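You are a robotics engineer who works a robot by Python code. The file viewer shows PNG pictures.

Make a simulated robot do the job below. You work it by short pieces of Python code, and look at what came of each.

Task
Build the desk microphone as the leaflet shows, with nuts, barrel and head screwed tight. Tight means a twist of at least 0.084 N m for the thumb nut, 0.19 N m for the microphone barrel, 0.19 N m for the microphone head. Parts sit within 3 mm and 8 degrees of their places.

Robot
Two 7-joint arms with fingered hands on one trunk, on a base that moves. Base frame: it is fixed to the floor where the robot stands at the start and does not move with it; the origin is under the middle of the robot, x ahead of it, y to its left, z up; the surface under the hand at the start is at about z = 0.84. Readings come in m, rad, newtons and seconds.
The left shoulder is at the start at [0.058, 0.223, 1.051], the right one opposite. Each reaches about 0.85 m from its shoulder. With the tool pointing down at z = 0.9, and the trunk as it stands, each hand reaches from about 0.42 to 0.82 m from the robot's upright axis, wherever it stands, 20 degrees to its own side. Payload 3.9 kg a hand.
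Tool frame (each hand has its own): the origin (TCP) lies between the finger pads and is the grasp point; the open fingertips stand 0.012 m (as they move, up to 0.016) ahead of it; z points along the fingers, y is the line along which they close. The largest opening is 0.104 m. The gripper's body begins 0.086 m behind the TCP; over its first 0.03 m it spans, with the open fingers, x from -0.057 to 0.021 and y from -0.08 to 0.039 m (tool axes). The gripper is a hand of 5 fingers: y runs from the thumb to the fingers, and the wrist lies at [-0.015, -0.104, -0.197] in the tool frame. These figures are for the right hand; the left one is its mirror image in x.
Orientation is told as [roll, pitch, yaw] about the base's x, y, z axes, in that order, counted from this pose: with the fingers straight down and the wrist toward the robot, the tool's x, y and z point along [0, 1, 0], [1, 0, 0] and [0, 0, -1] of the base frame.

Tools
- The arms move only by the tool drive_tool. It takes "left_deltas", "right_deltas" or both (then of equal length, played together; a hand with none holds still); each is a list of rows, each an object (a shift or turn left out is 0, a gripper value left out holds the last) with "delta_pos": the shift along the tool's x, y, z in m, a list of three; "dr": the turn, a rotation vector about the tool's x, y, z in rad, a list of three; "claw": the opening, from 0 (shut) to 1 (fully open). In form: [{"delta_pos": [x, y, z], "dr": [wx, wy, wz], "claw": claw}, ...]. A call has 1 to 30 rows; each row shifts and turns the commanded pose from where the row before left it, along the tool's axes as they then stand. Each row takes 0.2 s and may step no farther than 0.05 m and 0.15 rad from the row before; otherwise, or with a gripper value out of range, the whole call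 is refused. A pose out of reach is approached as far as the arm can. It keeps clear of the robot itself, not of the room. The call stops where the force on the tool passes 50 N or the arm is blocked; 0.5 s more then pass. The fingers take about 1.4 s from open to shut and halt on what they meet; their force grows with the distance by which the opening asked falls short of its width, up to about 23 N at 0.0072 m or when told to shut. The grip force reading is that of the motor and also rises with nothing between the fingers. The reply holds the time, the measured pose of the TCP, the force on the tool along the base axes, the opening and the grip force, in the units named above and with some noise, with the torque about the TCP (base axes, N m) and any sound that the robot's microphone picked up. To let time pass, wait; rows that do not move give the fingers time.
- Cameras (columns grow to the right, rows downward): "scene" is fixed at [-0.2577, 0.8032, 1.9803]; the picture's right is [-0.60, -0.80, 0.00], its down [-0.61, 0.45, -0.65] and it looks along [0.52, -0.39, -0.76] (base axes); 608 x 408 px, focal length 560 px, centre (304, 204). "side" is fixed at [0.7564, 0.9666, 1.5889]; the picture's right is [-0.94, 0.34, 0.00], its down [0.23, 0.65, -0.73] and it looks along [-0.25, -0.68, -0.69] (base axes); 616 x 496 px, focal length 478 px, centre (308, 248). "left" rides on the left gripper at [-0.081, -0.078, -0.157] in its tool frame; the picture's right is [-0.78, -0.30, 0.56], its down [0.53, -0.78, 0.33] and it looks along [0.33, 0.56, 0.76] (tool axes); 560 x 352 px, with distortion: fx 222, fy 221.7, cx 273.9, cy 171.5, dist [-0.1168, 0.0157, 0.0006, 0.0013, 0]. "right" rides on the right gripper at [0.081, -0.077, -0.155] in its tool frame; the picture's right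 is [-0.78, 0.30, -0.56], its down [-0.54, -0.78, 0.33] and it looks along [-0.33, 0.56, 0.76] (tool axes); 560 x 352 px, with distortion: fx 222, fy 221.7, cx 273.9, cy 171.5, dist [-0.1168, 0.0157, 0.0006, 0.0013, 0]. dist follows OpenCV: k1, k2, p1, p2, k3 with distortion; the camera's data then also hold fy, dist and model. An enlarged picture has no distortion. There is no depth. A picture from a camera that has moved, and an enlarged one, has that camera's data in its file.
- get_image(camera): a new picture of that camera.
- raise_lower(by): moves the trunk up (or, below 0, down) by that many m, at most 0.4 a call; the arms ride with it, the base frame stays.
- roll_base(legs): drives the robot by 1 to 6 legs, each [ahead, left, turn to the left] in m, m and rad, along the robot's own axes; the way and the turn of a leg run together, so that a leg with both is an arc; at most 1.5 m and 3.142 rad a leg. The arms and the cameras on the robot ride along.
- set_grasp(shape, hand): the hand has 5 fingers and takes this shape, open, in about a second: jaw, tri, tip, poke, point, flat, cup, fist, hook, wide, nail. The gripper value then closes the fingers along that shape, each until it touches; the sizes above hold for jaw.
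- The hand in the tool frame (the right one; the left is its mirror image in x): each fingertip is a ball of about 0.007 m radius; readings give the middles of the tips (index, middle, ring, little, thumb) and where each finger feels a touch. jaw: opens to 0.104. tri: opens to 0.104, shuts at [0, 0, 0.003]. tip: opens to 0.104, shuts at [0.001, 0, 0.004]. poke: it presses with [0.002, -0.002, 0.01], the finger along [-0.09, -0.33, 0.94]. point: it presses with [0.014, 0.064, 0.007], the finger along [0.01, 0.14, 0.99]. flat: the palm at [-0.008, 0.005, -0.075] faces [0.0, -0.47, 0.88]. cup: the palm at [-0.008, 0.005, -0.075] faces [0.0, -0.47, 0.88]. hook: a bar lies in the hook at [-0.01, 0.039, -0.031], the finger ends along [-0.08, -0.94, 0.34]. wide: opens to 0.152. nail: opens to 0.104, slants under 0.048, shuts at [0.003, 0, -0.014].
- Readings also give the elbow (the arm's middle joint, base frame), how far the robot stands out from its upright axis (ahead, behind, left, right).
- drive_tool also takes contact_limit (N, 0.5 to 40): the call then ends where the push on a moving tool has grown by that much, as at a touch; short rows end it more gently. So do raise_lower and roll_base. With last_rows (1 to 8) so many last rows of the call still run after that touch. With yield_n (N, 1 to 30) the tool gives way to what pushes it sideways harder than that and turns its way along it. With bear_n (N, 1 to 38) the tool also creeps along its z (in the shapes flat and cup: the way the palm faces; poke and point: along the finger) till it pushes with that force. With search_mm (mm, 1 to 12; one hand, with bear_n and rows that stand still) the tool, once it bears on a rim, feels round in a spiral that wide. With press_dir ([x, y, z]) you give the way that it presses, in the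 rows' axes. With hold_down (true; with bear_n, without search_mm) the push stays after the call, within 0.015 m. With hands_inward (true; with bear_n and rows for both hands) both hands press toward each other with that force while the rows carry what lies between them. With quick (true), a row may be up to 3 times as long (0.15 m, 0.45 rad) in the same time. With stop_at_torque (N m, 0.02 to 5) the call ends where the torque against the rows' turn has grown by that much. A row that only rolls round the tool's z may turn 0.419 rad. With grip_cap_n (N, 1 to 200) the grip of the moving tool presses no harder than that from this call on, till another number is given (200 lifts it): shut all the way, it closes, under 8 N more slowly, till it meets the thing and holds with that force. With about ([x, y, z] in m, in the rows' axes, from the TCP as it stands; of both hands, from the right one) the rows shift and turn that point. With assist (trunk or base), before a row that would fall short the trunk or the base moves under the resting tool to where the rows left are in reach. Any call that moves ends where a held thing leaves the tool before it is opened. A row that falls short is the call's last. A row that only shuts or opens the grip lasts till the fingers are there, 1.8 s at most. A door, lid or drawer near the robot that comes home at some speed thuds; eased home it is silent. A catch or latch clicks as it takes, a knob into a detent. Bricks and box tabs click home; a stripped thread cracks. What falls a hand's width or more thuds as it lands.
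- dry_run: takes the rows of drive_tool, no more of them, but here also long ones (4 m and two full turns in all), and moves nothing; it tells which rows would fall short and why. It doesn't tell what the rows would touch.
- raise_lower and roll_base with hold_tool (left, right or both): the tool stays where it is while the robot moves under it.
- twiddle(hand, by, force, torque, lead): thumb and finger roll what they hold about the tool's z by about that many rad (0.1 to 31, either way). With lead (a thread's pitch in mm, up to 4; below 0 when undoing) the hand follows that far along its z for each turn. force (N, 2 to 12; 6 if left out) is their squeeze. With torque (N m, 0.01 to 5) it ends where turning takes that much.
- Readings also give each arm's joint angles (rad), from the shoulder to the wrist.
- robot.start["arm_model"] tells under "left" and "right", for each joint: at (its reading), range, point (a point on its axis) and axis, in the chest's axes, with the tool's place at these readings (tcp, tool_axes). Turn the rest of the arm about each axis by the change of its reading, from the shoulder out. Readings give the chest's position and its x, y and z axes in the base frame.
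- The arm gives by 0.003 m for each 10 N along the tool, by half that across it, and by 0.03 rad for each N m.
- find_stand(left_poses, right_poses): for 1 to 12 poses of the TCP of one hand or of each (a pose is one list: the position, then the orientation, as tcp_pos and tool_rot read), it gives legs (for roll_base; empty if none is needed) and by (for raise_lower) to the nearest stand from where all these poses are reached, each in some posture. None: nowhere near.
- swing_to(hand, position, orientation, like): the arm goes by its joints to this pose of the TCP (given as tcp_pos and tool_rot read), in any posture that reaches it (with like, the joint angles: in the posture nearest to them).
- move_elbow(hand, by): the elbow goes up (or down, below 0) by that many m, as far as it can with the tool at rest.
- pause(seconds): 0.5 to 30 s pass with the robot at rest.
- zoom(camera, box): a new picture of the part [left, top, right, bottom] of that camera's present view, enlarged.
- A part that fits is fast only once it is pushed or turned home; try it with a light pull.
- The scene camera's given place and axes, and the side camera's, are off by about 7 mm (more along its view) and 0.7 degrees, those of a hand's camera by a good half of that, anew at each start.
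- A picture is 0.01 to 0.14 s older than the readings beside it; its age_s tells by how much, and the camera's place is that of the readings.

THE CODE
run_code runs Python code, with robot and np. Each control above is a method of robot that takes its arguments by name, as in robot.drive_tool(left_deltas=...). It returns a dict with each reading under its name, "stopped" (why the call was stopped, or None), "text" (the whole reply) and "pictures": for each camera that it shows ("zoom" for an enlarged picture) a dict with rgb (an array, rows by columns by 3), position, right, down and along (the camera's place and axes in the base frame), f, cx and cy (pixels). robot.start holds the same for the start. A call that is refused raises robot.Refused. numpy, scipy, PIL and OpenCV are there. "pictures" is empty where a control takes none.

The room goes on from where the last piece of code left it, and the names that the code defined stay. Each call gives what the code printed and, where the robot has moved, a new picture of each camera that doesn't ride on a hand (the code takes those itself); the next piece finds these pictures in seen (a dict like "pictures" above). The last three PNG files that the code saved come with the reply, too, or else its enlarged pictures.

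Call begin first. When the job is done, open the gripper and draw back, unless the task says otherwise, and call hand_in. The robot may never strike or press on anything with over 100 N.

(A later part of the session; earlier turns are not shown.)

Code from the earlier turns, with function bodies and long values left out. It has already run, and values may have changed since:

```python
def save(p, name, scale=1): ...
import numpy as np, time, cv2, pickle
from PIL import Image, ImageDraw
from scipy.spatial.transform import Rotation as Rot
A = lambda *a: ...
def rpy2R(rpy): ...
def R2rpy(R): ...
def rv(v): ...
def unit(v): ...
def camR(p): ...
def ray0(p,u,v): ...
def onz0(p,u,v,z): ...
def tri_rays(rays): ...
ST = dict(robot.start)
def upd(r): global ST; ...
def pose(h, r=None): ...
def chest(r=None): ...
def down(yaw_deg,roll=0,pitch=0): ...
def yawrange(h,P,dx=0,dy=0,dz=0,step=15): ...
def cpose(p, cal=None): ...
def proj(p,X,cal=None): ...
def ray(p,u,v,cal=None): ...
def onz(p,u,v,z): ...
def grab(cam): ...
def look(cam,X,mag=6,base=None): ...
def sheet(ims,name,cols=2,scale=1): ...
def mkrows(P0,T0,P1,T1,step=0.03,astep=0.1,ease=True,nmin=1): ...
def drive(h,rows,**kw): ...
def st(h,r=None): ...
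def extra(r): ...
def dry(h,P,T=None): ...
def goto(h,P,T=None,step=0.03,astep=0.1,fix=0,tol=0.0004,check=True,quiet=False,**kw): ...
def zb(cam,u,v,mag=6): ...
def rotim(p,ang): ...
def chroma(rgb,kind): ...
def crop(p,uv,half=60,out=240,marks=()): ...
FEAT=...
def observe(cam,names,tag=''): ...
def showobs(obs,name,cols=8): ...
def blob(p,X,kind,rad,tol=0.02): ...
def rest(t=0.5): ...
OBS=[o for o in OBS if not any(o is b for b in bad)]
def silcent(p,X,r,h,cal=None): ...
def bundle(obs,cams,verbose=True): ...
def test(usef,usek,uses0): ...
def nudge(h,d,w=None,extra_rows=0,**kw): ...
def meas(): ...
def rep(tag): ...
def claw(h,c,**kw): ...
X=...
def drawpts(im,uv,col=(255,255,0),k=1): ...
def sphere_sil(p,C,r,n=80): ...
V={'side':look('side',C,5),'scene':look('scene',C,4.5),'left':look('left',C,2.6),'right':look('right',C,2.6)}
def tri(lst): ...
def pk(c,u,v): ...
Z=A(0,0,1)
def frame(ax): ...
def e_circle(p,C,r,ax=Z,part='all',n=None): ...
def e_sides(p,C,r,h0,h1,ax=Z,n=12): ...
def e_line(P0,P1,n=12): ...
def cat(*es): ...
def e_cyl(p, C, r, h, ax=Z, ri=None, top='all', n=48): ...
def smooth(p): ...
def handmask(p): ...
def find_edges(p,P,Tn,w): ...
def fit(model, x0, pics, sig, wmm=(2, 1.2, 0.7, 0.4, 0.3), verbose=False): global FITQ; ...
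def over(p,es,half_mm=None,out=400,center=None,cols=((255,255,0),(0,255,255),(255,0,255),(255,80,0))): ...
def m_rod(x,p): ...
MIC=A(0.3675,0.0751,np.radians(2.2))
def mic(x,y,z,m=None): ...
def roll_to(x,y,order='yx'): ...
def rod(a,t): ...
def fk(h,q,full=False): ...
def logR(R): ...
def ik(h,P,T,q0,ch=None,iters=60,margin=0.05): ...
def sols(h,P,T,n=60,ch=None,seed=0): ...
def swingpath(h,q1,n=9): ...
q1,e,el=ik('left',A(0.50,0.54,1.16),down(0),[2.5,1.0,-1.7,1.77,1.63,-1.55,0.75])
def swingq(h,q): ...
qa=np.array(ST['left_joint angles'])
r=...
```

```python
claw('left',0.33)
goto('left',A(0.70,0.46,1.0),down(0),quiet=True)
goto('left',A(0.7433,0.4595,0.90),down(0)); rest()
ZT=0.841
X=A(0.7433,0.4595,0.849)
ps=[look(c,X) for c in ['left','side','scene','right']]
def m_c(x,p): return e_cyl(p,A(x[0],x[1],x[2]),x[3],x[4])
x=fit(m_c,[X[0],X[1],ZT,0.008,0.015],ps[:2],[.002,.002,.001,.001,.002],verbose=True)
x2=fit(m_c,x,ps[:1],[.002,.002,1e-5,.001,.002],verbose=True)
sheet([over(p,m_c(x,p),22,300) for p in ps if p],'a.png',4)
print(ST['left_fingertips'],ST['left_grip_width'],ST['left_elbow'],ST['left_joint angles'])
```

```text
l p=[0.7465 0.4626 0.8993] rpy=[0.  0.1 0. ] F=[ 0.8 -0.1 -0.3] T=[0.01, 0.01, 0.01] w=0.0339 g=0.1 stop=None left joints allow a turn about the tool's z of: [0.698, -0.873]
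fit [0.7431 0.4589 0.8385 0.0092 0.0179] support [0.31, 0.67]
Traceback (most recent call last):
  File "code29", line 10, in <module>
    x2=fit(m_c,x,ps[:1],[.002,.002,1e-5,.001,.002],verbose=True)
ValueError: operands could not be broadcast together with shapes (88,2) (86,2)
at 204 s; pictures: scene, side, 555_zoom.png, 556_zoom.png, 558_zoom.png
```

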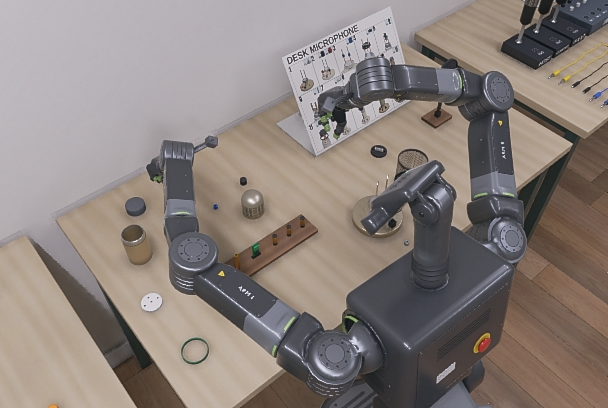

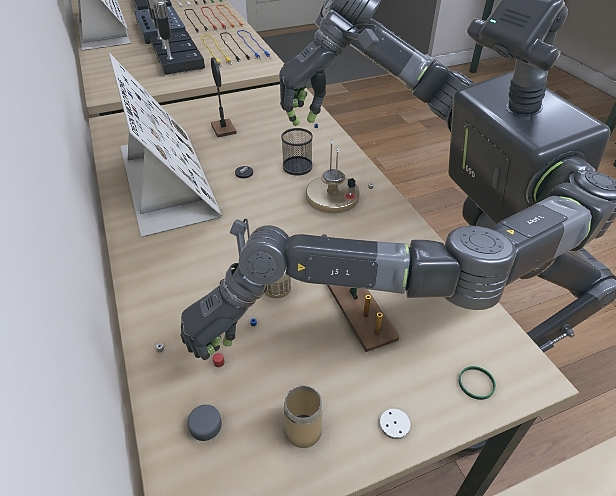

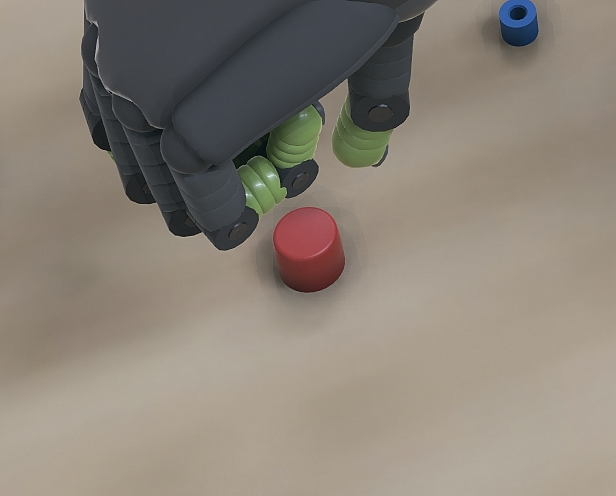

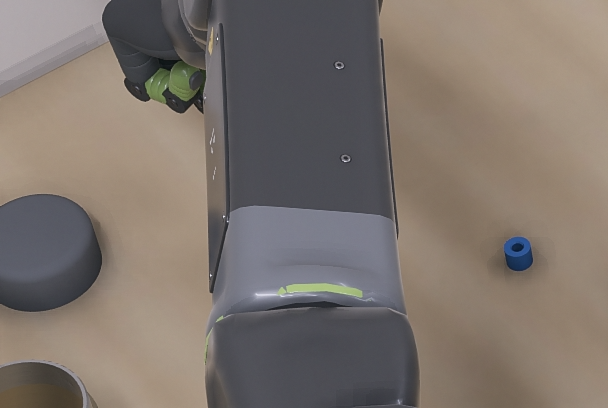

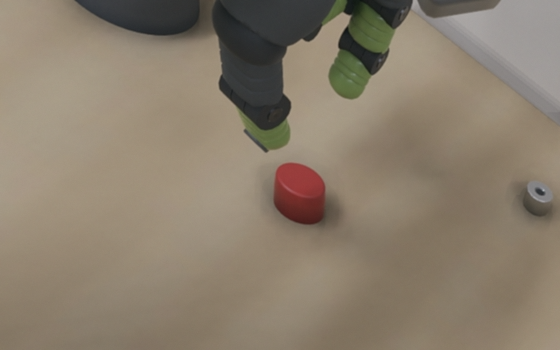

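```python
lib = r'''
def e_cyl(p,C,r,h,ax=Z,ri=None,top='all',n=48,ns=10,rt=None):
    ax=unit(ax); rt=r if rt is None else rt
    es=[e_circle(p,C+ax*h,rt,ax,top,n),e_circle(p,C,r,ax,'near',n)]
    a=e_sides(p,C,r,0.08*h,0.92*h,ax,ns); b=e_sides(p,C,rt,0.08*h,0.92*h,ax,ns); s=np.tile(np.linspace(0.08,0.92,ns),2)[:,None]
    es.append((a[0]*(1-s)+b[0]*s,a[1]))
    if ri: es.append(e_circle(p,C+ax*h,ri,ax,'all',n//2))
    return cat(*es)
CMD={h:pose(h) for h in('left','right')}
def resync(h=None):
    for k in ([h] if h else ['left','right']): CMD[k]=pose(k)
def drive(h,rows,**kw):
    r=None
    for i in range(0,len(rows),30):
        part=rows[i:i+30]
        r=upd(robot.drive_tool(**{h+'_deltas':part},**kw))
        P,T=CMD[h]; moved=0
        for w in part:
            d=np.array(w.get('delta_pos',(0,0,0)),float); a=np.array(w.get('dr',(0,0,0)),float); moved+=np.linalg.norm(d)+0.2*np.linalg.norm(a)
            P=P+T@d; T=T@rv(a)
        Pm,Tm=pose(h)
        if r['stopped'] or any(k in kw for k in('bear_n','yield_n','about')) or np.linalg.norm(P-Pm)>0.012: CMD[h]=(Pm,Tm)
        else:
            g=0.3 if moved>0.008 else 0.0
            CMD[h]=(P+g*(Pm-P),T@rv(g*logR(T.T@Tm)))
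        if r['stopped']: break
    return r
def goto(h,P,T=None,step=0.03,astep=0.1,check=True,quiet=False,**kw):
    P0,T0=CMD[h]
    if np.linalg.norm(P0-pose(h)[0])>0.012: resync(h); P0,T0=CMD[h]
    P=np.array(P,float); T=T0 if T is None else T
    if check and (np.linalg.norm(P-P0)>0.03 or Rot.from_matrix(T0.T@T).magnitude()>0.15):
        d=dry(h,P,T)
        if not d['text'].startswith('every row is in reach'):
            print('DRY:',d['text'].split('\n')[0]); raise RuntimeError('out of reach')
    r=drive(h,mkrows(P0,T0,P,T,step,astep),**kw)
    if not quiet or r['stopped']: print(st(h),extra(r))
    return r
def by(h,d,step=0.03,**kw): return goto(h,CMD[h][0]+np.array(d,float),None,step,**kw)
def nudge(h,d,w=None,extra_rows=0,**kw):
    P,T=CMD[h]; row={'delta_pos':(T.T@np.array(d,float)).tolist()}
    if w is not None: row['dr']=(T.T@np.array(w,float)).tolist()
    return drive(h,[row]+[{}]*extra_rows,**kw)
def rest(t=0.5): return upd(robot.pause(seconds=t))
def claw(h,c,**kw): return drive(h,[{'claw':float(c)}],**kw)
def opento(h,w,**kw): return claw(h,min(1,max(0,w/0.104)),**kw)
def shape(h,s): return upd(robot.set_grasp(shape=s,hand=h))
def roll_to(x,y,order='yx'):
    X,Y,H=ST['robot x, y, heading']; c,s=np.cos(H),np.sin(H)
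    def loc(dx,dy,t=0): return [float(c*dx+s*dy),float(-s*dx+c*dy),float(t)]
    legs={'yx':[loc(0,y-Y),loc(x-X,0)],'xy':[loc(x-X,0),loc(0,y-Y)],'d':[loc(x-X,y-Y)]}[order]
    legs=[l for l in legs if np.hypot(l[0],l[1])>0.005]
    r=upd(robot.roll_base(legs=legs)); s=r['stopped']; rest(1.0); resync(); print('base',ST['robot x, y, heading'],s,extra(r))
def swingq(h,q):
    cp,cR=chest(); p,t=fk(h,q)
    r=upd(robot.swing_to(hand=h,position=(cR@p+cp).tolist(),orientation=R2rpy(cR@t).tolist(),like=[float(a) for a in q])); resync(h); print(st(h),r[h+'_joint angles'],extra(r)); return r
def nopic(): Image.new('RGB',(8,8)).save('a.png')
def mic(x,y,z,m=None):
    m=MIC if m is None else m
    c,s=np.cos(m[2]),np.sin(m[2]); return A(m[0]+c*x-s*y,m[1]+s*x+c*y,z)
def tri(lst):
    X,e=tri_rays([ray(p,u,v) for p,u,v in lst]); return X,(e*1000).round(1)
_extra0=extra
def extra(r): return ' | '.join(l for l in _extra0(r).split(' | ') if 'joints allow' not in l)
'''
open('lib8.py','w').write(lib); exec(lib)
CMD['left']=(A(0.745,0.461,0.90),pose('left')[1])
ims=[]
def m_k(x,p): return e_cyl(p,A(x[0],x[1],x[2]),x[3],x[4],rt=x[5])
old=lambda n,cs:[o['p'] for o in OBS if o['n']==n and o['p']['cam'] in cs]
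pp=old('red',['side','scene'])
x=fit(m_k,[0.7433,0.4595,ZT,0.009,0.016,0.0085],pp,[.002,.002,.002,.001,.002,.001],verbose=True); ims+=[over(p,m_k(x,p),16,300) for p in pp]
xk=x
x=fit(m_k,xk,ps[:1],[.002,.002,1e-5,1e-5,1e-5,1e-5],verbose=True); ims+=[over(ps[0],m_k(x,ps[0]),22,300)]
def m_s(x,p): return e_cyl(p,A(x[0],x[1],x[2]),x[3],x[4],ri=x[5])
for n in ['blue1','blue2']:
    pp=old(n,['side','scene']); X=FEAT[n][0]
    x=fit(m_s,[X[0],X[1],ZT,0.005,0.010,0.0025],pp,[.002,.002,.002,.001,.002,.001],verbose=True); ims+=[over(p,m_s(x,p),10,300) for p in pp]
p=old('blue2',['right'])[3]; x=fit(m_s,[X[0],X[1],ZT,0.005,0.010,0.0025],[p],[.002,.002,1e-5,.001,.002,.001],verbose=True); ims+=[over(p,m_s(x,p),10,300)]
sheet(ims,'a.png',4)
```

```text
fit [0.7433 0.4595 0.8407 0.01   0.0161 0.0093] support [0.8, 0.97]
fit [0.742  0.459  0.8407 0.01   0.0161 0.0093] support [0.66]
fit [0.6614 0.3966 0.8407 0.0059 0.0097 0.0025] support [0.98, 0.99]
fit [ 0.2839 -0.2632  0.8421  0.0059  0.0097  0.0024] support [0.99, 0.97]
fit [ 0.2853 -0.2645  0.841   0.006   0.0097  0.0025] support [0.86]
at 204 s; pictures: a.png
```

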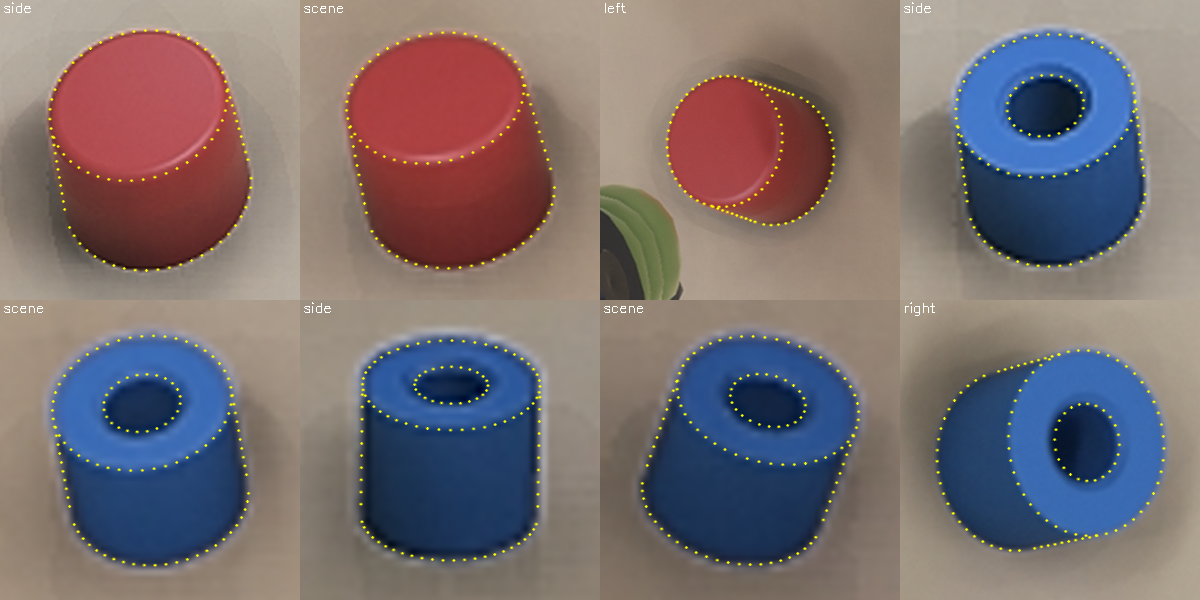

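```python
lib = r'''
ZT=0.8410
def locate(h,X,r,hh,ri=None,rt=None,mag=6,sig=0.002,w=(3,2,1.2,0.7,0.4)):
    # upright cylinder whose bottom is at X[2], in the frame of the hand's readings
    p=look(h,X+A(0,0,hh/2),mag)
    m=lambda x,p: e_cyl(p,A(x[0],x[1],X[2]),r,hh,ri=ri,rt=rt)
    x=fit(m,X[:2],[p],sig,w)
    return A(x[0],x[1],X[2]), over(p,m(x,p),max(r,hh)*2200,300), FITQ[0]
def pinchc(h):
    t=np.array(ST[h+'_fingertips']); return (t[0]+t[4])/2
def hover_over(h,X,zt,T,r,hh,ri=None,rt=None,tol=0.0007,n=4,off=None,mag=6):
    # bring the middle of the pinch over the upright cylinder at X; fingertip middles at height zt
    off=A(0,-0.0003,0.0037) if off is None else off
    goto(h,A(X[0],X[1],zt)-T@off,T,step=0.015,quiet=True); Xr=np.array(X,float)
    for k in range(n):
        rest(); Xr,im,q=locate(h,Xr,r,hh,ri,rt,mag)
        P,Tm=pose(h); c=P+Tm@off; e=A(Xr[0],Xr[1],zt)-c; print('  err mm',(e*1000).round(1),'q',q)
        if np.linalg.norm(e[:2])<tol and abs(e[2])<0.001 or k==n-1: break
        nudge(h,e*0.8)
    return Xr,im
'''
open('lib9.py','w').write(lib); exec(lib)
Xr,im=hover_over('left',A(0.7425,0.459,ZT),0.868,down(0),0.010,0.016,rt=0.0093,n=2)
Xr,im2=hover_over('left',Xr,0.852,down(0),0.010,0.016,rt=0.0093)
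sheet([im,im2,over(look('side',Xr),[Xr],40,300)],'a.png',3); print(st('left'))
```

```text
err mm [-0.2 -0.1 -0.5] q 0.63
  err mm [-0.4 -0.7  0.4] q 0.64
  err mm [-0.2 -1.2 -0.3] q 0.63
  err mm [-1.3  1.2  0.4] q 0.63
  err mm [ 0.5  1.8 -0.3] q 0.59
l p=[0.742  0.4591 0.856 ] rpy=[ 0.  -0.1  0. ] F=[0.2 0.1 0.1] T=[0.03, -0.02, 0.02] w=0.0339 g=0.0 stop=None
at 210 s; pictures: scene, side, a.png
```

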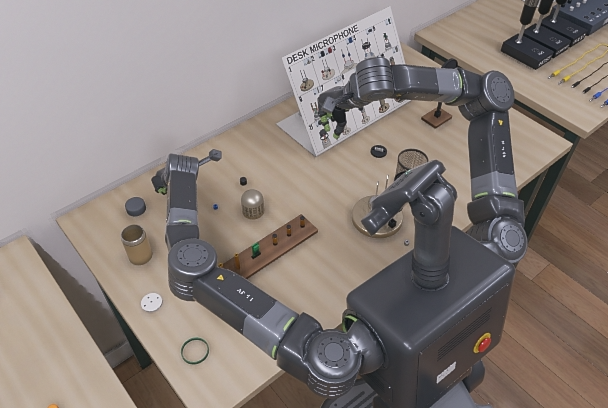

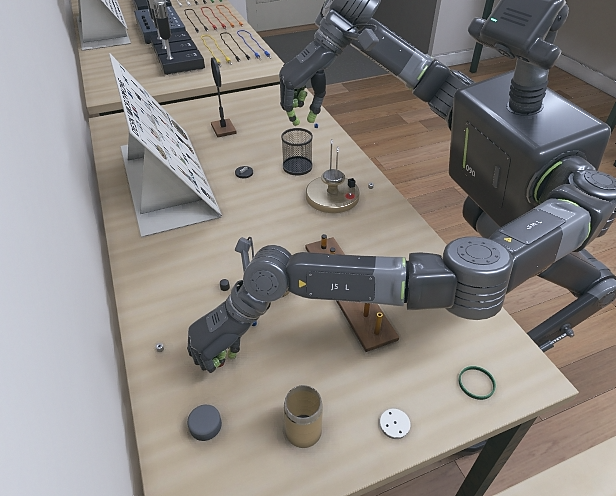

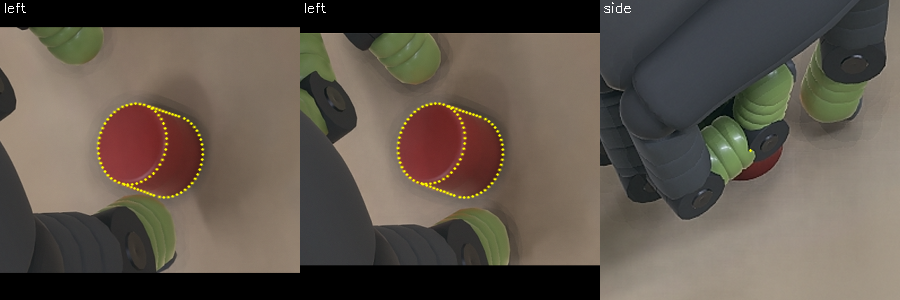

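```python
lib = r'''
def centre_on(h,X,zt,r,hh,ri=None,rt=None,tol=(0.0006,0.0015,0.0009),n=8,off=None,mag=6,gain=0.6):
    off=A(0,-0.0003,0.0037) if off is None else off; Xr=np.array(X,float); log=[]
    for k in range(n):
        rest(); Xr,im,q=locate(h,Xr,r,hh,ri,rt,mag)
        P,Tm=pose(h); c=P+Tm@off; e=A(Xr[0],Xr[1],zt)-c; et=Tm.T@e; log.append((et*1000).round(1).tolist())
        if (np.abs(et)<tol).all() or k==n-1: break
        nudge(h,e*gain)
    print(' tool err mm',log,'q',q)
    return Xr,im
def inhand(h,C,r,hh,ri=None,rt=None,mag=6,ax=None,sigz=0.0003,tilt=0.05,w=(2,1.2,0.7,0.4,0.3),top='all'):
    # C: guess of the middle of the bottom face in the tool frame; gives it and the axis in the tool frame
    b=grab(h); P,T=pose(h); ax=A(0,0,-1) if ax is None else ax
    p=look(h,P+T@(C+ax*hh/2),mag,b)
    def m(x,p):
        a=unit(ax+A(x[3],x[4],0)); mid=C+ax*hh/2+x[:3]
        return e_cyl(p,P+T@(mid-a*hh/2),r,hh,T@a,ri=ri,rt=rt,top=top)
    x=fit(m,np.zeros(5),[p],[0.002,0.002,sigz,tilt,tilt],w)
    a=unit(ax+A(x[3],x[4],0)); B=C+ax*hh/2+x[:3]-a*hh/2
    print(' in hand: bottom',(B*1000).round(2),'tilt deg',np.degrees(a[:2]).round(1),'q',FITQ)
    return B,a,over(p,m(x,p),max(r*2,hh)*1100,400)
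'''
open('lib9.py','a').write(lib); exec(lib)
Xr,im=centre_on('left',Xr,0.852,0.010,0.016,rt=0.0093)
P,T=pose('left'); C0=T.T@(Xr-P); print(C0)
r=claw('left',0,grip_cap_n=12); rest(); print(st('left'),extra(r),ST['left_fingertips'])
B,a,im1=inhand('left',C0,0.010,0.016,rt=0.0093)
by('left',A(0,0,0.03),0.008); rest()
B,a,im2=inhand('left',B,0.010,0.016,rt=0.0093,ax=a)
sheet([im1,im2],'a.png')
```

```text
tool err mm [[1.8, 0.5, 0.2], [1.9, 0.5, 0.2], [1.4, -0.0, -0.2], [-1.2, -0.1, 0.0], [-1.0, -0.0, 0.1], [-0.9, 0.3, -0.2], [-1.0, 0.2, -0.1], [0.7, -1.8, 0.7]] q 0.62
[ 0.0007 -0.0021  0.0154]
l p=[0.7426 0.4587 0.8565] rpy=[ 0.  -0.1  0. ] F=[-0.   0.1  0.2] T=[0.0, 0.01, 0.03] w=0.0151 g=11.8 stop=None left_touch: [[0.0003, 0.0111, 0.0037], -, -, -, [0.0013, -0.0082, 0.0031]] [[-0.0011, 0.0158, 0.0042], [0.0083, -0.0036, -0.0567], [0.0244, -0.0055, -0.0635], [0.0361, -0.0057, -0.0699], [-0.0001, -0.0122, 0.0032]]
 in hand: bottom [ 1.05  0.16 15.3 ] tilt deg [0.3 2.2] q [0.48]
l p=[0.7438 0.4593 0.8864] rpy=[ 0.   0.1 -0.1] F=[ 0.2  0.2 -1. ] T=[-0.01, -0.01, -0.02] w=0.0146 g=11.8 stop=None left_touch: [[-0.0018, 0.0107, 0.0056], -, -, -, [0.0003, -0.0088, 0.004]]
 in hand: bottom [ 1.45 -1.24 15.45] tilt deg [2.4 5. ] q [0.43]
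at 221 s; pictures: scene, side, a.png
```

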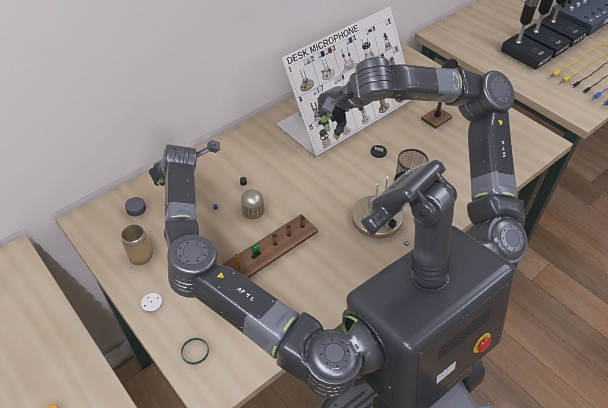

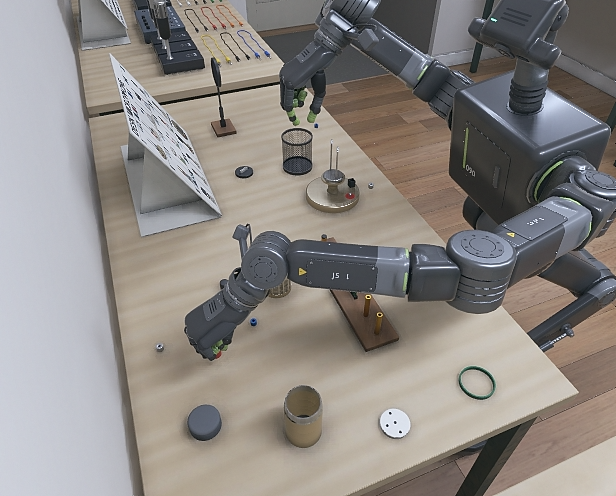

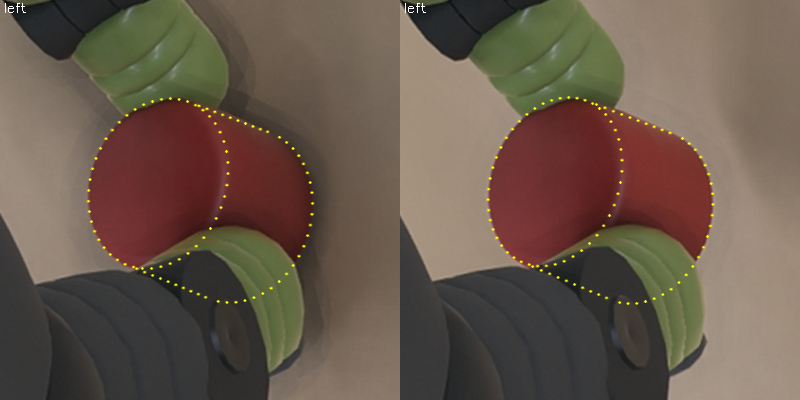

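```python
HELD={'left':dict(B=B,a=a,r=0.010,h=0.016,rt=0.0093)}
by('left',A(0,0,0.10),quiet=True); goto('left',A(0.55,0.56,1.10),quiet=True)
pp=[look(c,A(0.69,0.288,0.85)) for c in('side','scene')]
x=fit(m_k,[0.69,0.2885,ZT,0.010,0.016,0.0093],pp,[.004,.004,.001,.001,.001,.001],(4,3,2,1.2,0.7,0.4),verbose=True); ims=[over(p,m_k(x,p),16,300) for p in pp]
XB=x.copy()
opento('right',0.034)
goto('right',A(0.66,0.26,1.02),down(0),quiet=True)
goto('right',A(XB[0],XB[1],0.90),down(0)); rest()
Xr,im,q=locate('right',A(XB[0],XB[1],ZT),XB[3],XB[4],rt=XB[5]); print(Xr,q,ST['right_fingertips'],ST['right_elbow'])
sheet(ims+[im],'a.png',3)
```

```text
fit [0.693  0.2856 0.8409 0.01   0.0161 0.0093] support [0.86, 0.94]
r p=[0.693  0.287  0.8994] rpy=[-0.2  0.  -0.2] F=[-2.   0.1  0.3] T=[0.03, -0.02, 0.03] w=0.0343 g=0.1 stop=None left_touch: [[0.0004, 0.0105, 0.0043], -, -, -, [0.0013, -0.0094, 0.0045]]
[0.6929 0.2858 0.841 ] 0.67 [[0.0002, 0.0237, 0.0043], [-0.009, -0.004, -0.0474], [-0.0249, -0.007, -0.0548], [-0.0354, -0.008, -0.0615], [-0.0001, -0.0256, 0.0027]] [0.3753, 0.058, 1.0899]
at 231 s; pictures: scene, side, a.png
```

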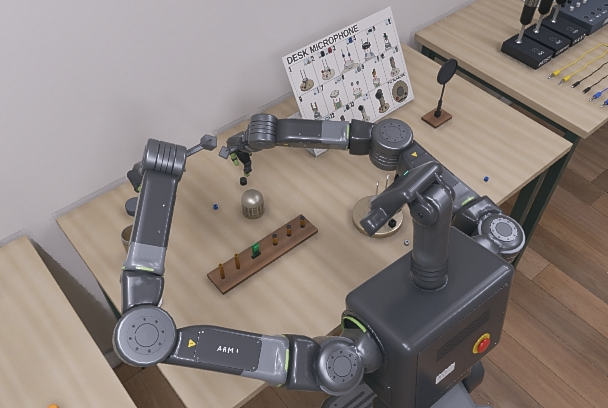

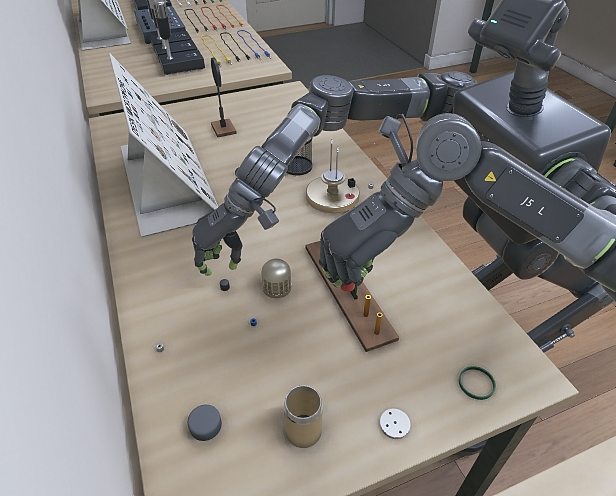

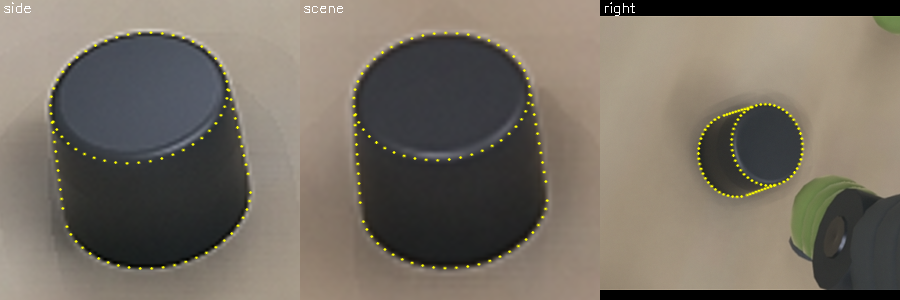

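```python
lib = r'''
OBST={'mic':[A(0.3675,0.075,0.997),0.02],'cup':[A(0.41,-0.075,0.945),0.042],'pop':[A(0.548,-0.40,1.06),0.035],'barrel':[A(0.64,0.63,0.93),0.028],'head':[A(0.59,0.32,0.915),0.028],'rack':[A(0.455,0.48,0.91),0.04],'leaf1':[A(0.74,0.02,1.05),0.02],'leaf2':[A(0.74,-0.15,1.05),0.02],'leaf3':[A(0.74,-0.3,1.05),0.02]}
def clear(h,q=None):
    q=np.array(ST[h+'_joint angles']) if q is None else q
    cp,cR=chest(); p,t,pts,_=fk(h,q,True); W=pts@cR.T+cp
    s=np.linspace(0,1,15)[:,None]; S=np.vstack([W[1]+s*(W[3]-W[1]),W[3]+s*(W[5]-W[3])]); out={}
    for k,(X,r) in OBST.items():
        dh=np.maximum(0,np.linalg.norm(S[:,:2]-X[:2],axis=1)-r); dz=np.maximum(0,S[:,2]-X[2]); out[k]=np.hypot(dh,dz).min()-0.06
    m=S[:,0]>0.12
    if m.any(): out['table']=S[m,2].min()-ZT-0.06
    k=min(out,key=out.get); return f'{k} {out[k]*1000:.0f}mm'
def elbow(h,d):
    r=upd(robot.move_elbow(hand=h,by=d)); print('elbow',r[h+'_elbow'],r['stopped'],clear(h)); return r
'''
open('lib9.py','a').write(lib); exec(lib)
print(clear('right'))
elbow('right',0.07)
print(st('right'),CMD['right'][0],ST['right_joint angles'])
goto('right',A(Xr[0],Xr[1],0.875),down(0),step=0.015); print(ST['right_elbow'],clear('right'))
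nopic()
```

```text
mic 29mm
elbow [0.3557, 0.0814, 1.1573] None mic 87mm
r p=[0.6947 0.2854 0.8996] rpy=[-0.2  0.  -0.2] F=[-0.3  0.5  0.2] T=[0.06, 0.0, 0.03] w=0.0343 g=0.0 stop=None [0.693  0.286  0.8998] [2.103, -0.03, -2.211, 0.918, -1.414, 0.902, -2.152]
r p=[0.6946 0.2847 0.8756] rpy=[-0.1 -0.1 -0.2] F=[-0.3  0.3 -0.1] T=[0.04, -0.02, -0.01] w=0.0343 g=0.0 stop=None left_touch: [[0.0008, 0.0099, 0.0029], -, -, -, [0.0009, -0.009, 0.0037]]
[0.3608, 0.0783, 1.1443] mic 76mm
at 234 s; pictures: scene, side, a.png
```

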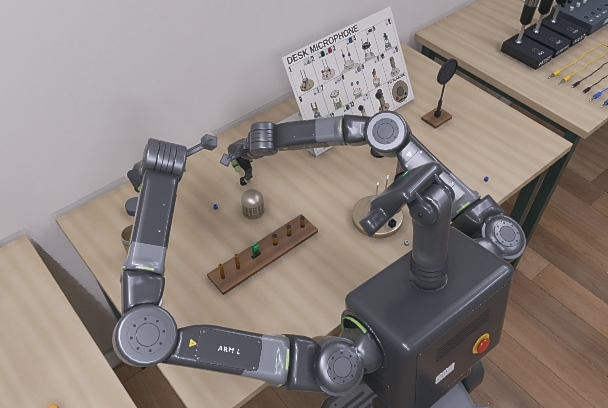

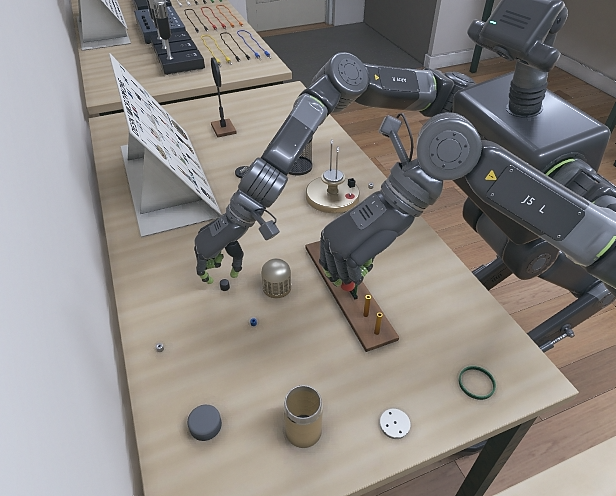

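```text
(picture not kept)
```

```python
_e1=extra
def extra(r): return ' | '.join(l for l in _e1(r).split(' | ') if '_touch' not in l)
goto('right',A(Xr[0],Xr[1],0.856),down(0),step=0.008,quiet=True); print(clear('right'))
Xr,im=centre_on('right',Xr,0.852,0.010,0.016,rt=0.0093,tol=(0.0008,0.0015,0.001))
P,T=pose('right'); C0=T.T@(Xr-P); print(C0,clear('right'))
r=claw('right',0,grip_cap_n=9); rest(); print(st('right'),ST['right_touch'])
B,a,im1=inhand('right',C0,0.010,0.016,rt=0.0093)
by('right',A(0,0,0.03),0.008); rest()
B,a,im2=inhand('right',B,0.010,0.016,rt=0.0093,ax=a)
P,T=pose('right'); p=look('side',P); 
m=lambda x,p: e_cyl(p,P+T@B+x[:3],0.010,0.016,unit(T@a+A(x[3],x[4],0)),rt=0.0093)
sheet([im1,im2,over(p,m(np.zeros(5),p),22,400)],'a.png',3)
HELD['right']=dict(B=B,a=a,r=0.010,h=0.016,rt=0.0093)
```

```text
mic 55mm
 tool err mm [[1.2, 1.8, 1.2], [-1.1, 0.9, -0.4], [0.1, -2.5, -1.9], [-0.7, -1.3, 0.6]] q 0.65
[-0.0006 -0.0016  0.0153] mic 55mm
r p=[0.6942 0.2874 0.8565] rpy=[-0.1 -0.1 -0.2] F=[-0.2  0.1 -0.1] T=[-0.01, -0.02, 0.0] w=0.0143 g=9.0 stop=None [[-0.0001, 0.0112, 0.0048], None, None, None, [-0.0022, -0.0072, 0.0038]]
 in hand: bottom [-1.4   0.86 15.28] tilt deg [-0.5  3.2] q [0.46]
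r p=[0.6925 0.2851 0.8853] rpy=[-0.1  0.  -0.2] F=[-1.1  0.8 -0.6] T=[0.01, -0.02, -0.02] w=0.0146 g=8.9 stop=None 
 in hand: bottom [ 0.95  3.03 15.2 ] tilt deg [-4.6  3. ] q [0.38]
at 243 s; pictures: scene, side, a.png
```

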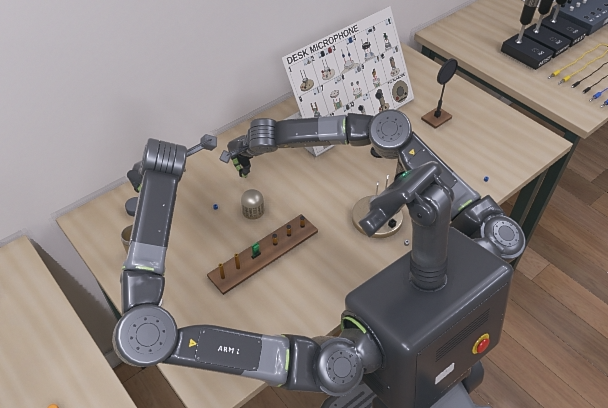

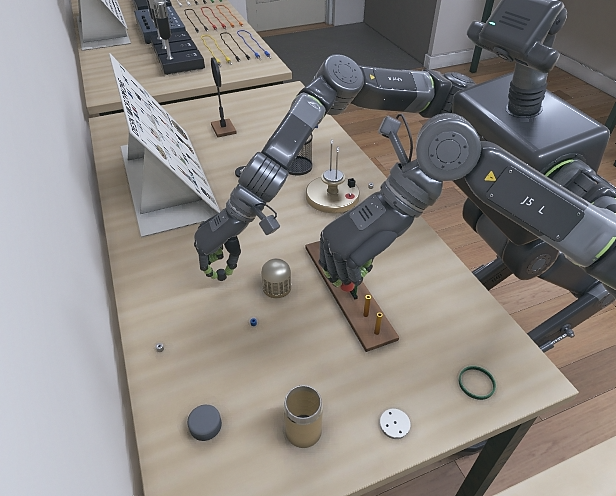

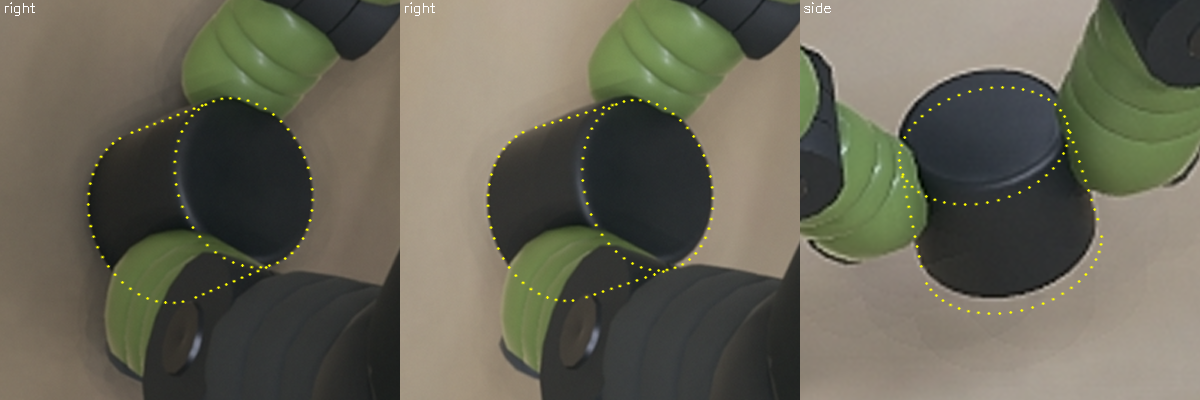

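```python
by('right',A(0,0,0.12),quiet=True); goto('right',A(0.50,0.17,1.12),quiet=True); print(clear('right'))
goto('left',A(0.48,0.52,1.12),quiet=True)
roll_to(-0.15,0.075,'xy'); print(st('left'),st('right'))
lib = r'''
def e_box(p,C,yaw,wx,wy,h,inner=None):
    # C: middle of the bottom; visible edges of an upright box
    R=rod(Z,yaw); o,_=cpose(p); v=R.T@(o-C); sx=1 if v[0]>0 else -1; sy=1 if v[1]>0 else -1
    c=lambda i,j,k,a=wx,b=wy: C+R@A(i*sx*a/2,j*sy*b/2,k*h)
    es=[e_line(c(1,1,1),c(1,-1,1),8),e_line(c(1,-1,1),c(-1,-1,1),8),e_line(c(-1,-1,1),c(-1,1,1),8),e_line(c(-1,1,1),c(1,1,1),8),
        e_line(c(1,1,0),c(1,-1,0),8),e_line(c(1,1,0),c(-1,1,0),8),e_line(c(1,-1,0),c(1,-1,1),8),e_line(c(-1,1,0),c(-1,1,1),8)]
    if inner:
        a,b=inner; es+=[e_line(c(1,1,1,a,b),c(1,-1,1,a,b),5),e_line(c(1,-1,1,a,b),c(-1,-1,1,a,b),5),e_line(c(-1,-1,1,a,b),c(-1,1,1,a,b),5),e_line(c(-1,1,1,a,b),c(1,1,1,a,b),5)]
    return cat(*es)
def shifted(p,d):
    q={k:v for k,v in p.items()}; q['position']=np.array(p['position'])-np.asarray(d); return q
def register(p,model,sig=0.0015,w=(3,2,1.2,0.7,0.4)):
    # shift the camera so that the static model lies on the picture; returns the new picture record and the shift
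    m=lambda x,q: (lambda e:(e[0]+x,e[1]))(model(q))
    smooth(p); handmask(p)
    x=fit(m,np.zeros(3),[p],sig,w); q=shifted(p,x); q['regq']=FITQ[0]; q['reg']=x
    return q
def e_rods(p,z0=0.915,z1=0.992,which=(1,-1),m=None,n=24):
    return cat(*[e_sides(p,mic(0,0.017*s,0,m),0.00195,z0,z1,Z,n) for s in which])
'''
open('lib9.py','a').write(lib); exec(lib)
pics=list(V.values())
md=lambda x,p: e_circle(p,mic(x[0],x[1],x[2]),x[3])
xd=fit(md,[-0.031,0.0385,0.8615,0.011],pics,.001,verbose=True)
pics=[register(p,lambda q:cat(md(xd,q),e_rods(q))) for p in pics]; print([(p['cam'],p['reg']*1000,p['regq']) for p in pics])
xd=fit(md,xd,pics,.001,verbose=True)
mp=lambda x,p: e_cyl(p,mic(x[0],x[1],xd[2]),x[2],x[3],top='far',n=24,ns=5)
x1=fit(mp,[-0.031,0.0385,0.0025,0.007],pics,.001,verbose=True); x2=fit(mp,[-0.030,-0.038,0.0025,0.007],pics[1:],.001,verbose=True)
ms=lambda x,p: e_box(p,mic(x[0],x[1],xd[2]),MIC[2]+x[2],x[3],x[4],x[5])
xs=fit(ms,[-0.0524,0,0,0.014,0.014,0.018],pics,[.001,.001,.05,.002,.002,.002],verbose=True)
mpl=lambda x,p: e_circle(p,mic(x[0],x[1],x[2]),x[3],part='far')
xp=fit(mpl,[0,0,0.909,0.0225],pics,.001,verbose=True)
sheet([over(p,[md(xd,p),mp(x1,p),mp(x2,p),ms(xs,p),mpl(xp,p)],62,600,center=mic(-0.025,0,0.87)) for p in pics],'a.png',2)
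```

```text
mic 217mm
base [-0.1446, 0.067, 0.011] None 
l p=[0.3427 0.315  1.1202] rpy=[-0.2  0.1  0.6] F=[-0.2  0.2  0. ] T=[0.0, 0.02, 0.0] w=0.0153 g=5.5 stop=None r p=[ 0.3632 -0.0343  1.1194] rpy=[0.2 0.1 0.9] F=[-0.1 -0.  -0.2] T=[-0.02, 0.0, 0.01] w=0.0157 g=9.2 stop=None
fit [-0.0303  0.0378  0.8612  0.0118] support [0.94, 0.84, 0.27, 0.92]
[('side', array([0.3514, 0.4557, 0.609 ]), 0.94), ('scene', array([ 0.3045,  0.2134, -0.0459]), 0.77), ('left', array([-0.6958,  0.7538, -0.1642]), 0.88), ('right', array([ 0.3549,  0.324 , -1.2315]), 0.99)]
fit [-0.0302  0.038   0.8613  0.0119] support [0.96, 0.8, 1.0, 1.0]
fit [-0.0301  0.0381  0.0028  0.0075] support [0.91, 0.97, 0.82, 0.91]
fit [-0.0299 -0.038   0.003   0.0059] support [0.76, 0.81, 0.74]
fit [-0.0521  0.0001  0.0027  0.0147  0.0146  0.0179] support [0.98, 0.97, 0.89, 0.94]
fit [0.0001 0.0002 0.9092 0.0239] support [0.77, 0.43, 0.69, 0.55]
at 252 s; pictures: scene, side, a.png
```

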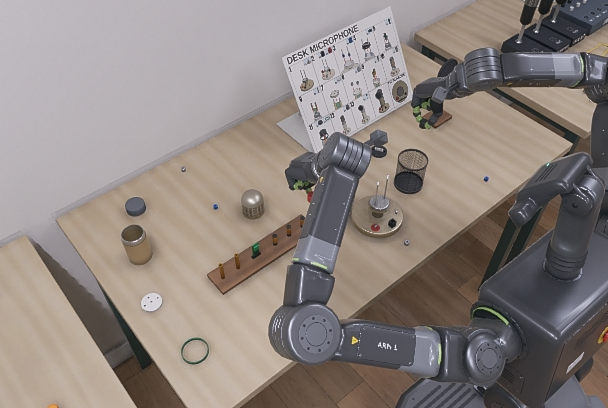

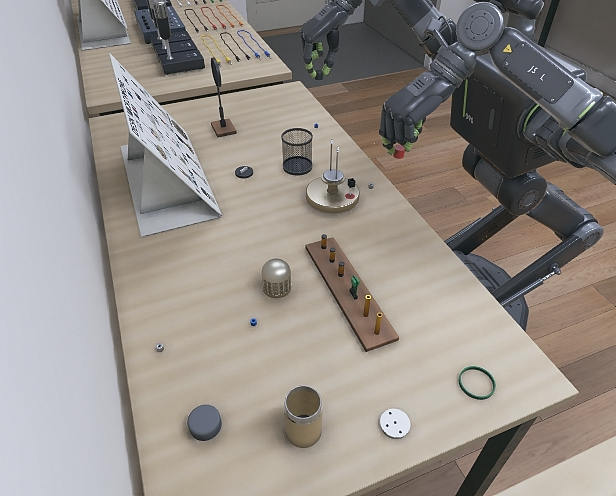

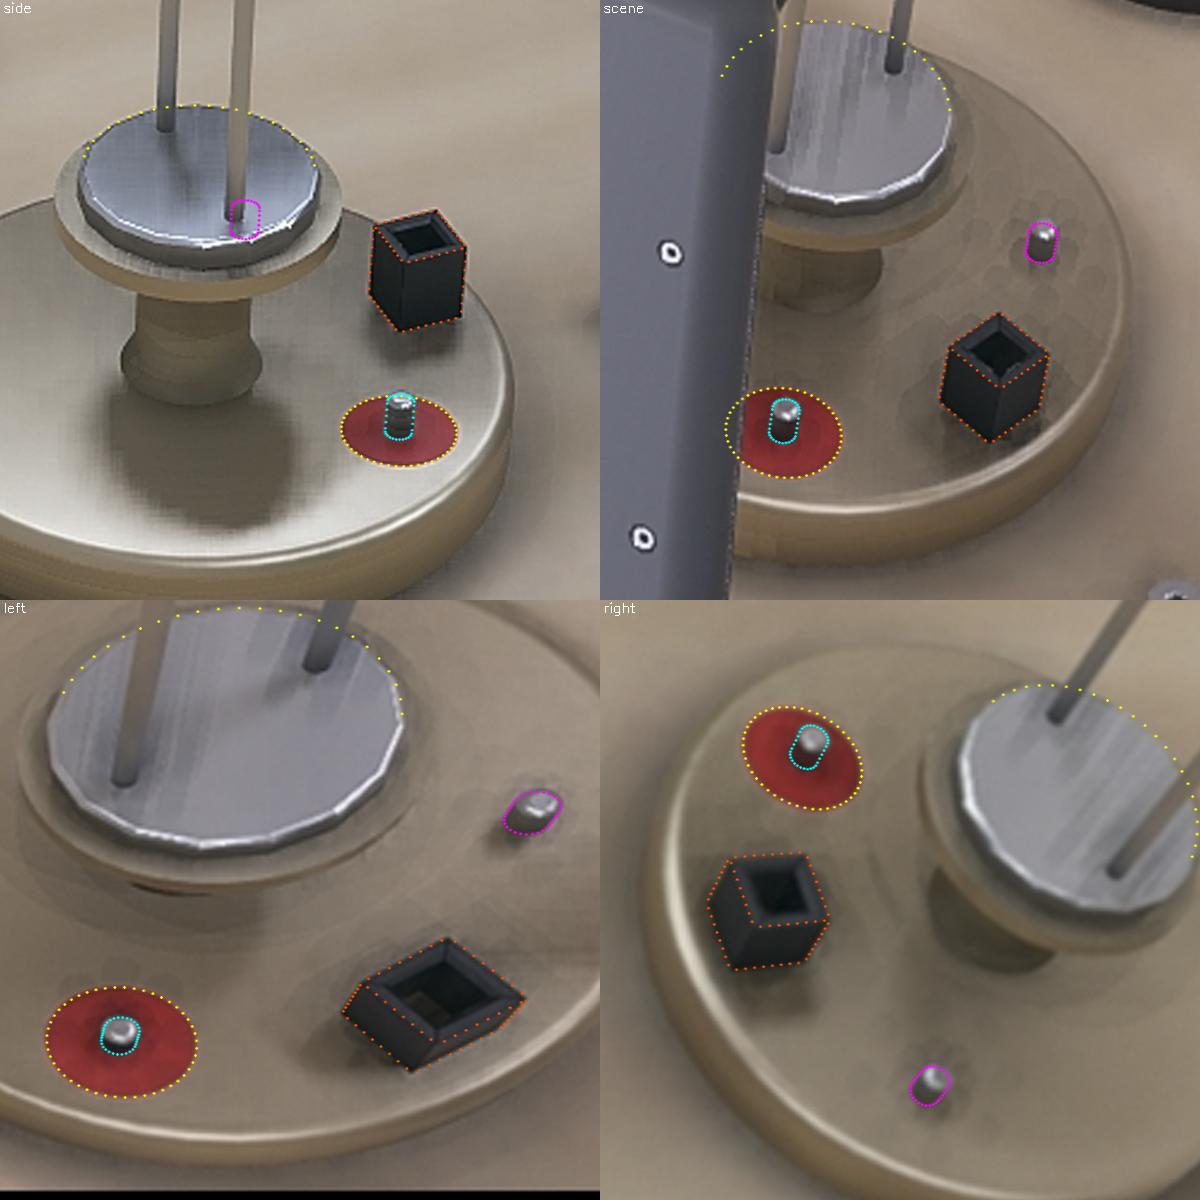

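```python
rest(); print(ST['left_touch'],ST['left_fingertips'][0],ST['left_fingertips'][4]); print(ST['right_touch'],ST['right_fingertips'][0],ST['right_fingertips'][4]); print(st('left'),st('right'))
ims=[]
for h in ['left','right']:
    H=HELD[h]; P,T=pose(h)
    for c in [h,'side','scene']:
        p=look(c,P); ims.append(over(p,e_cyl(p,P+T@H['B'],0.010,0.016,T@H['a'],rt=0.0093),25,400))
sheet(ims,'a.png',3)
```

```text
[[-0.0002, 0.0097, 0.0048], None, None, None, [0.0013, -0.0087, 0.0036]] [-0.0002, 0.0148, 0.0042] [-0.0004, -0.0137, 0.0024]
[[-0.0006, 0.0103, 0.0043], None, None, None, [-0.0007, -0.0086, 0.0034]] [-0.0001, 0.0152, 0.0043] [-0.0008, -0.0145, 0.003]
l p=[0.3427 0.3151 1.1203] rpy=[-0.2  0.1  0.6] F=[-0.2  0.1 -0. ] T=[0.0, -0.02, -0.01] w=0.0153 g=5.0 stop=None r p=[ 0.3632 -0.0343  1.1194] rpy=[0.2 0.1 0.9] F=[ 0.1 -0.1  0.1] T=[0.0, 0.02, 0.04] w=0.0157 g=8.5 stop=None
at 253 s; pictures: scene, side, a.png
```

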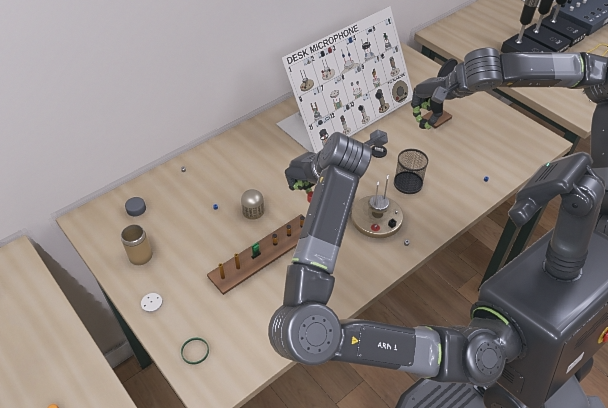

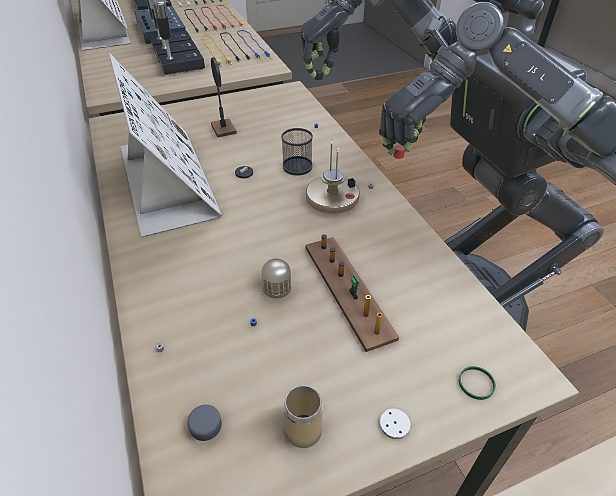

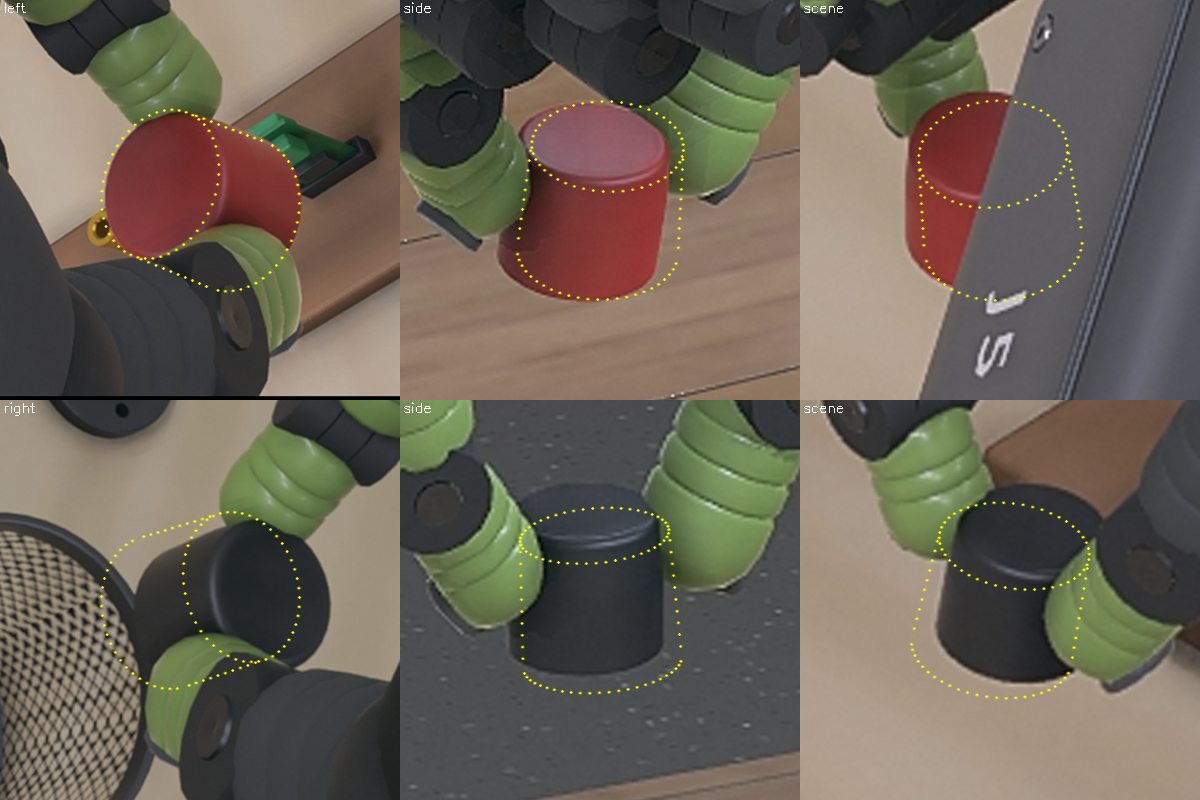

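```python
p0=look('right',pose('right')[0]); p0l=look('left',pose('left')[0])
print(dry('right',A(0.29,-0.08,0.87),down(0))['text'][:100])
goto('right',A(0.29,-0.08,0.99),down(0),step=0.04,grip_cap_n=4)
p1=look('right',pose('right')[0])
goto('right',A(0.29,-0.08,0.868),down(0),step=0.04)
p2=look('right',pose('right')[0]); p1l=look('left',pose('left')[0])
sheet([p0,p1,p2,look('side',pose('right')[0]),p0l,p1l],'a.png',3,0.75)
```

```text
every row is in reach
right fingertips at the last pose, as now bent (base frame): [[0.307, -0.081, 
r p=[ 0.2897 -0.0802  0.9907] rpy=[ 0.1 -0.1 -0.2] F=[ 1.1 -0.4  0.9] T=[0.04, -0.02, 0.0] w=0.015 g=4.8 stop=None 
r p=[ 0.2908 -0.0825  0.8688] rpy=[ 0.1 -0.1 -0.2] F=[-0.8 -0.6  0.5] T=[-0.01, 0.01, -0.01] w=0.015 g=4.1 stop=None
at 256 s; pictures: scene, side, a.png
```

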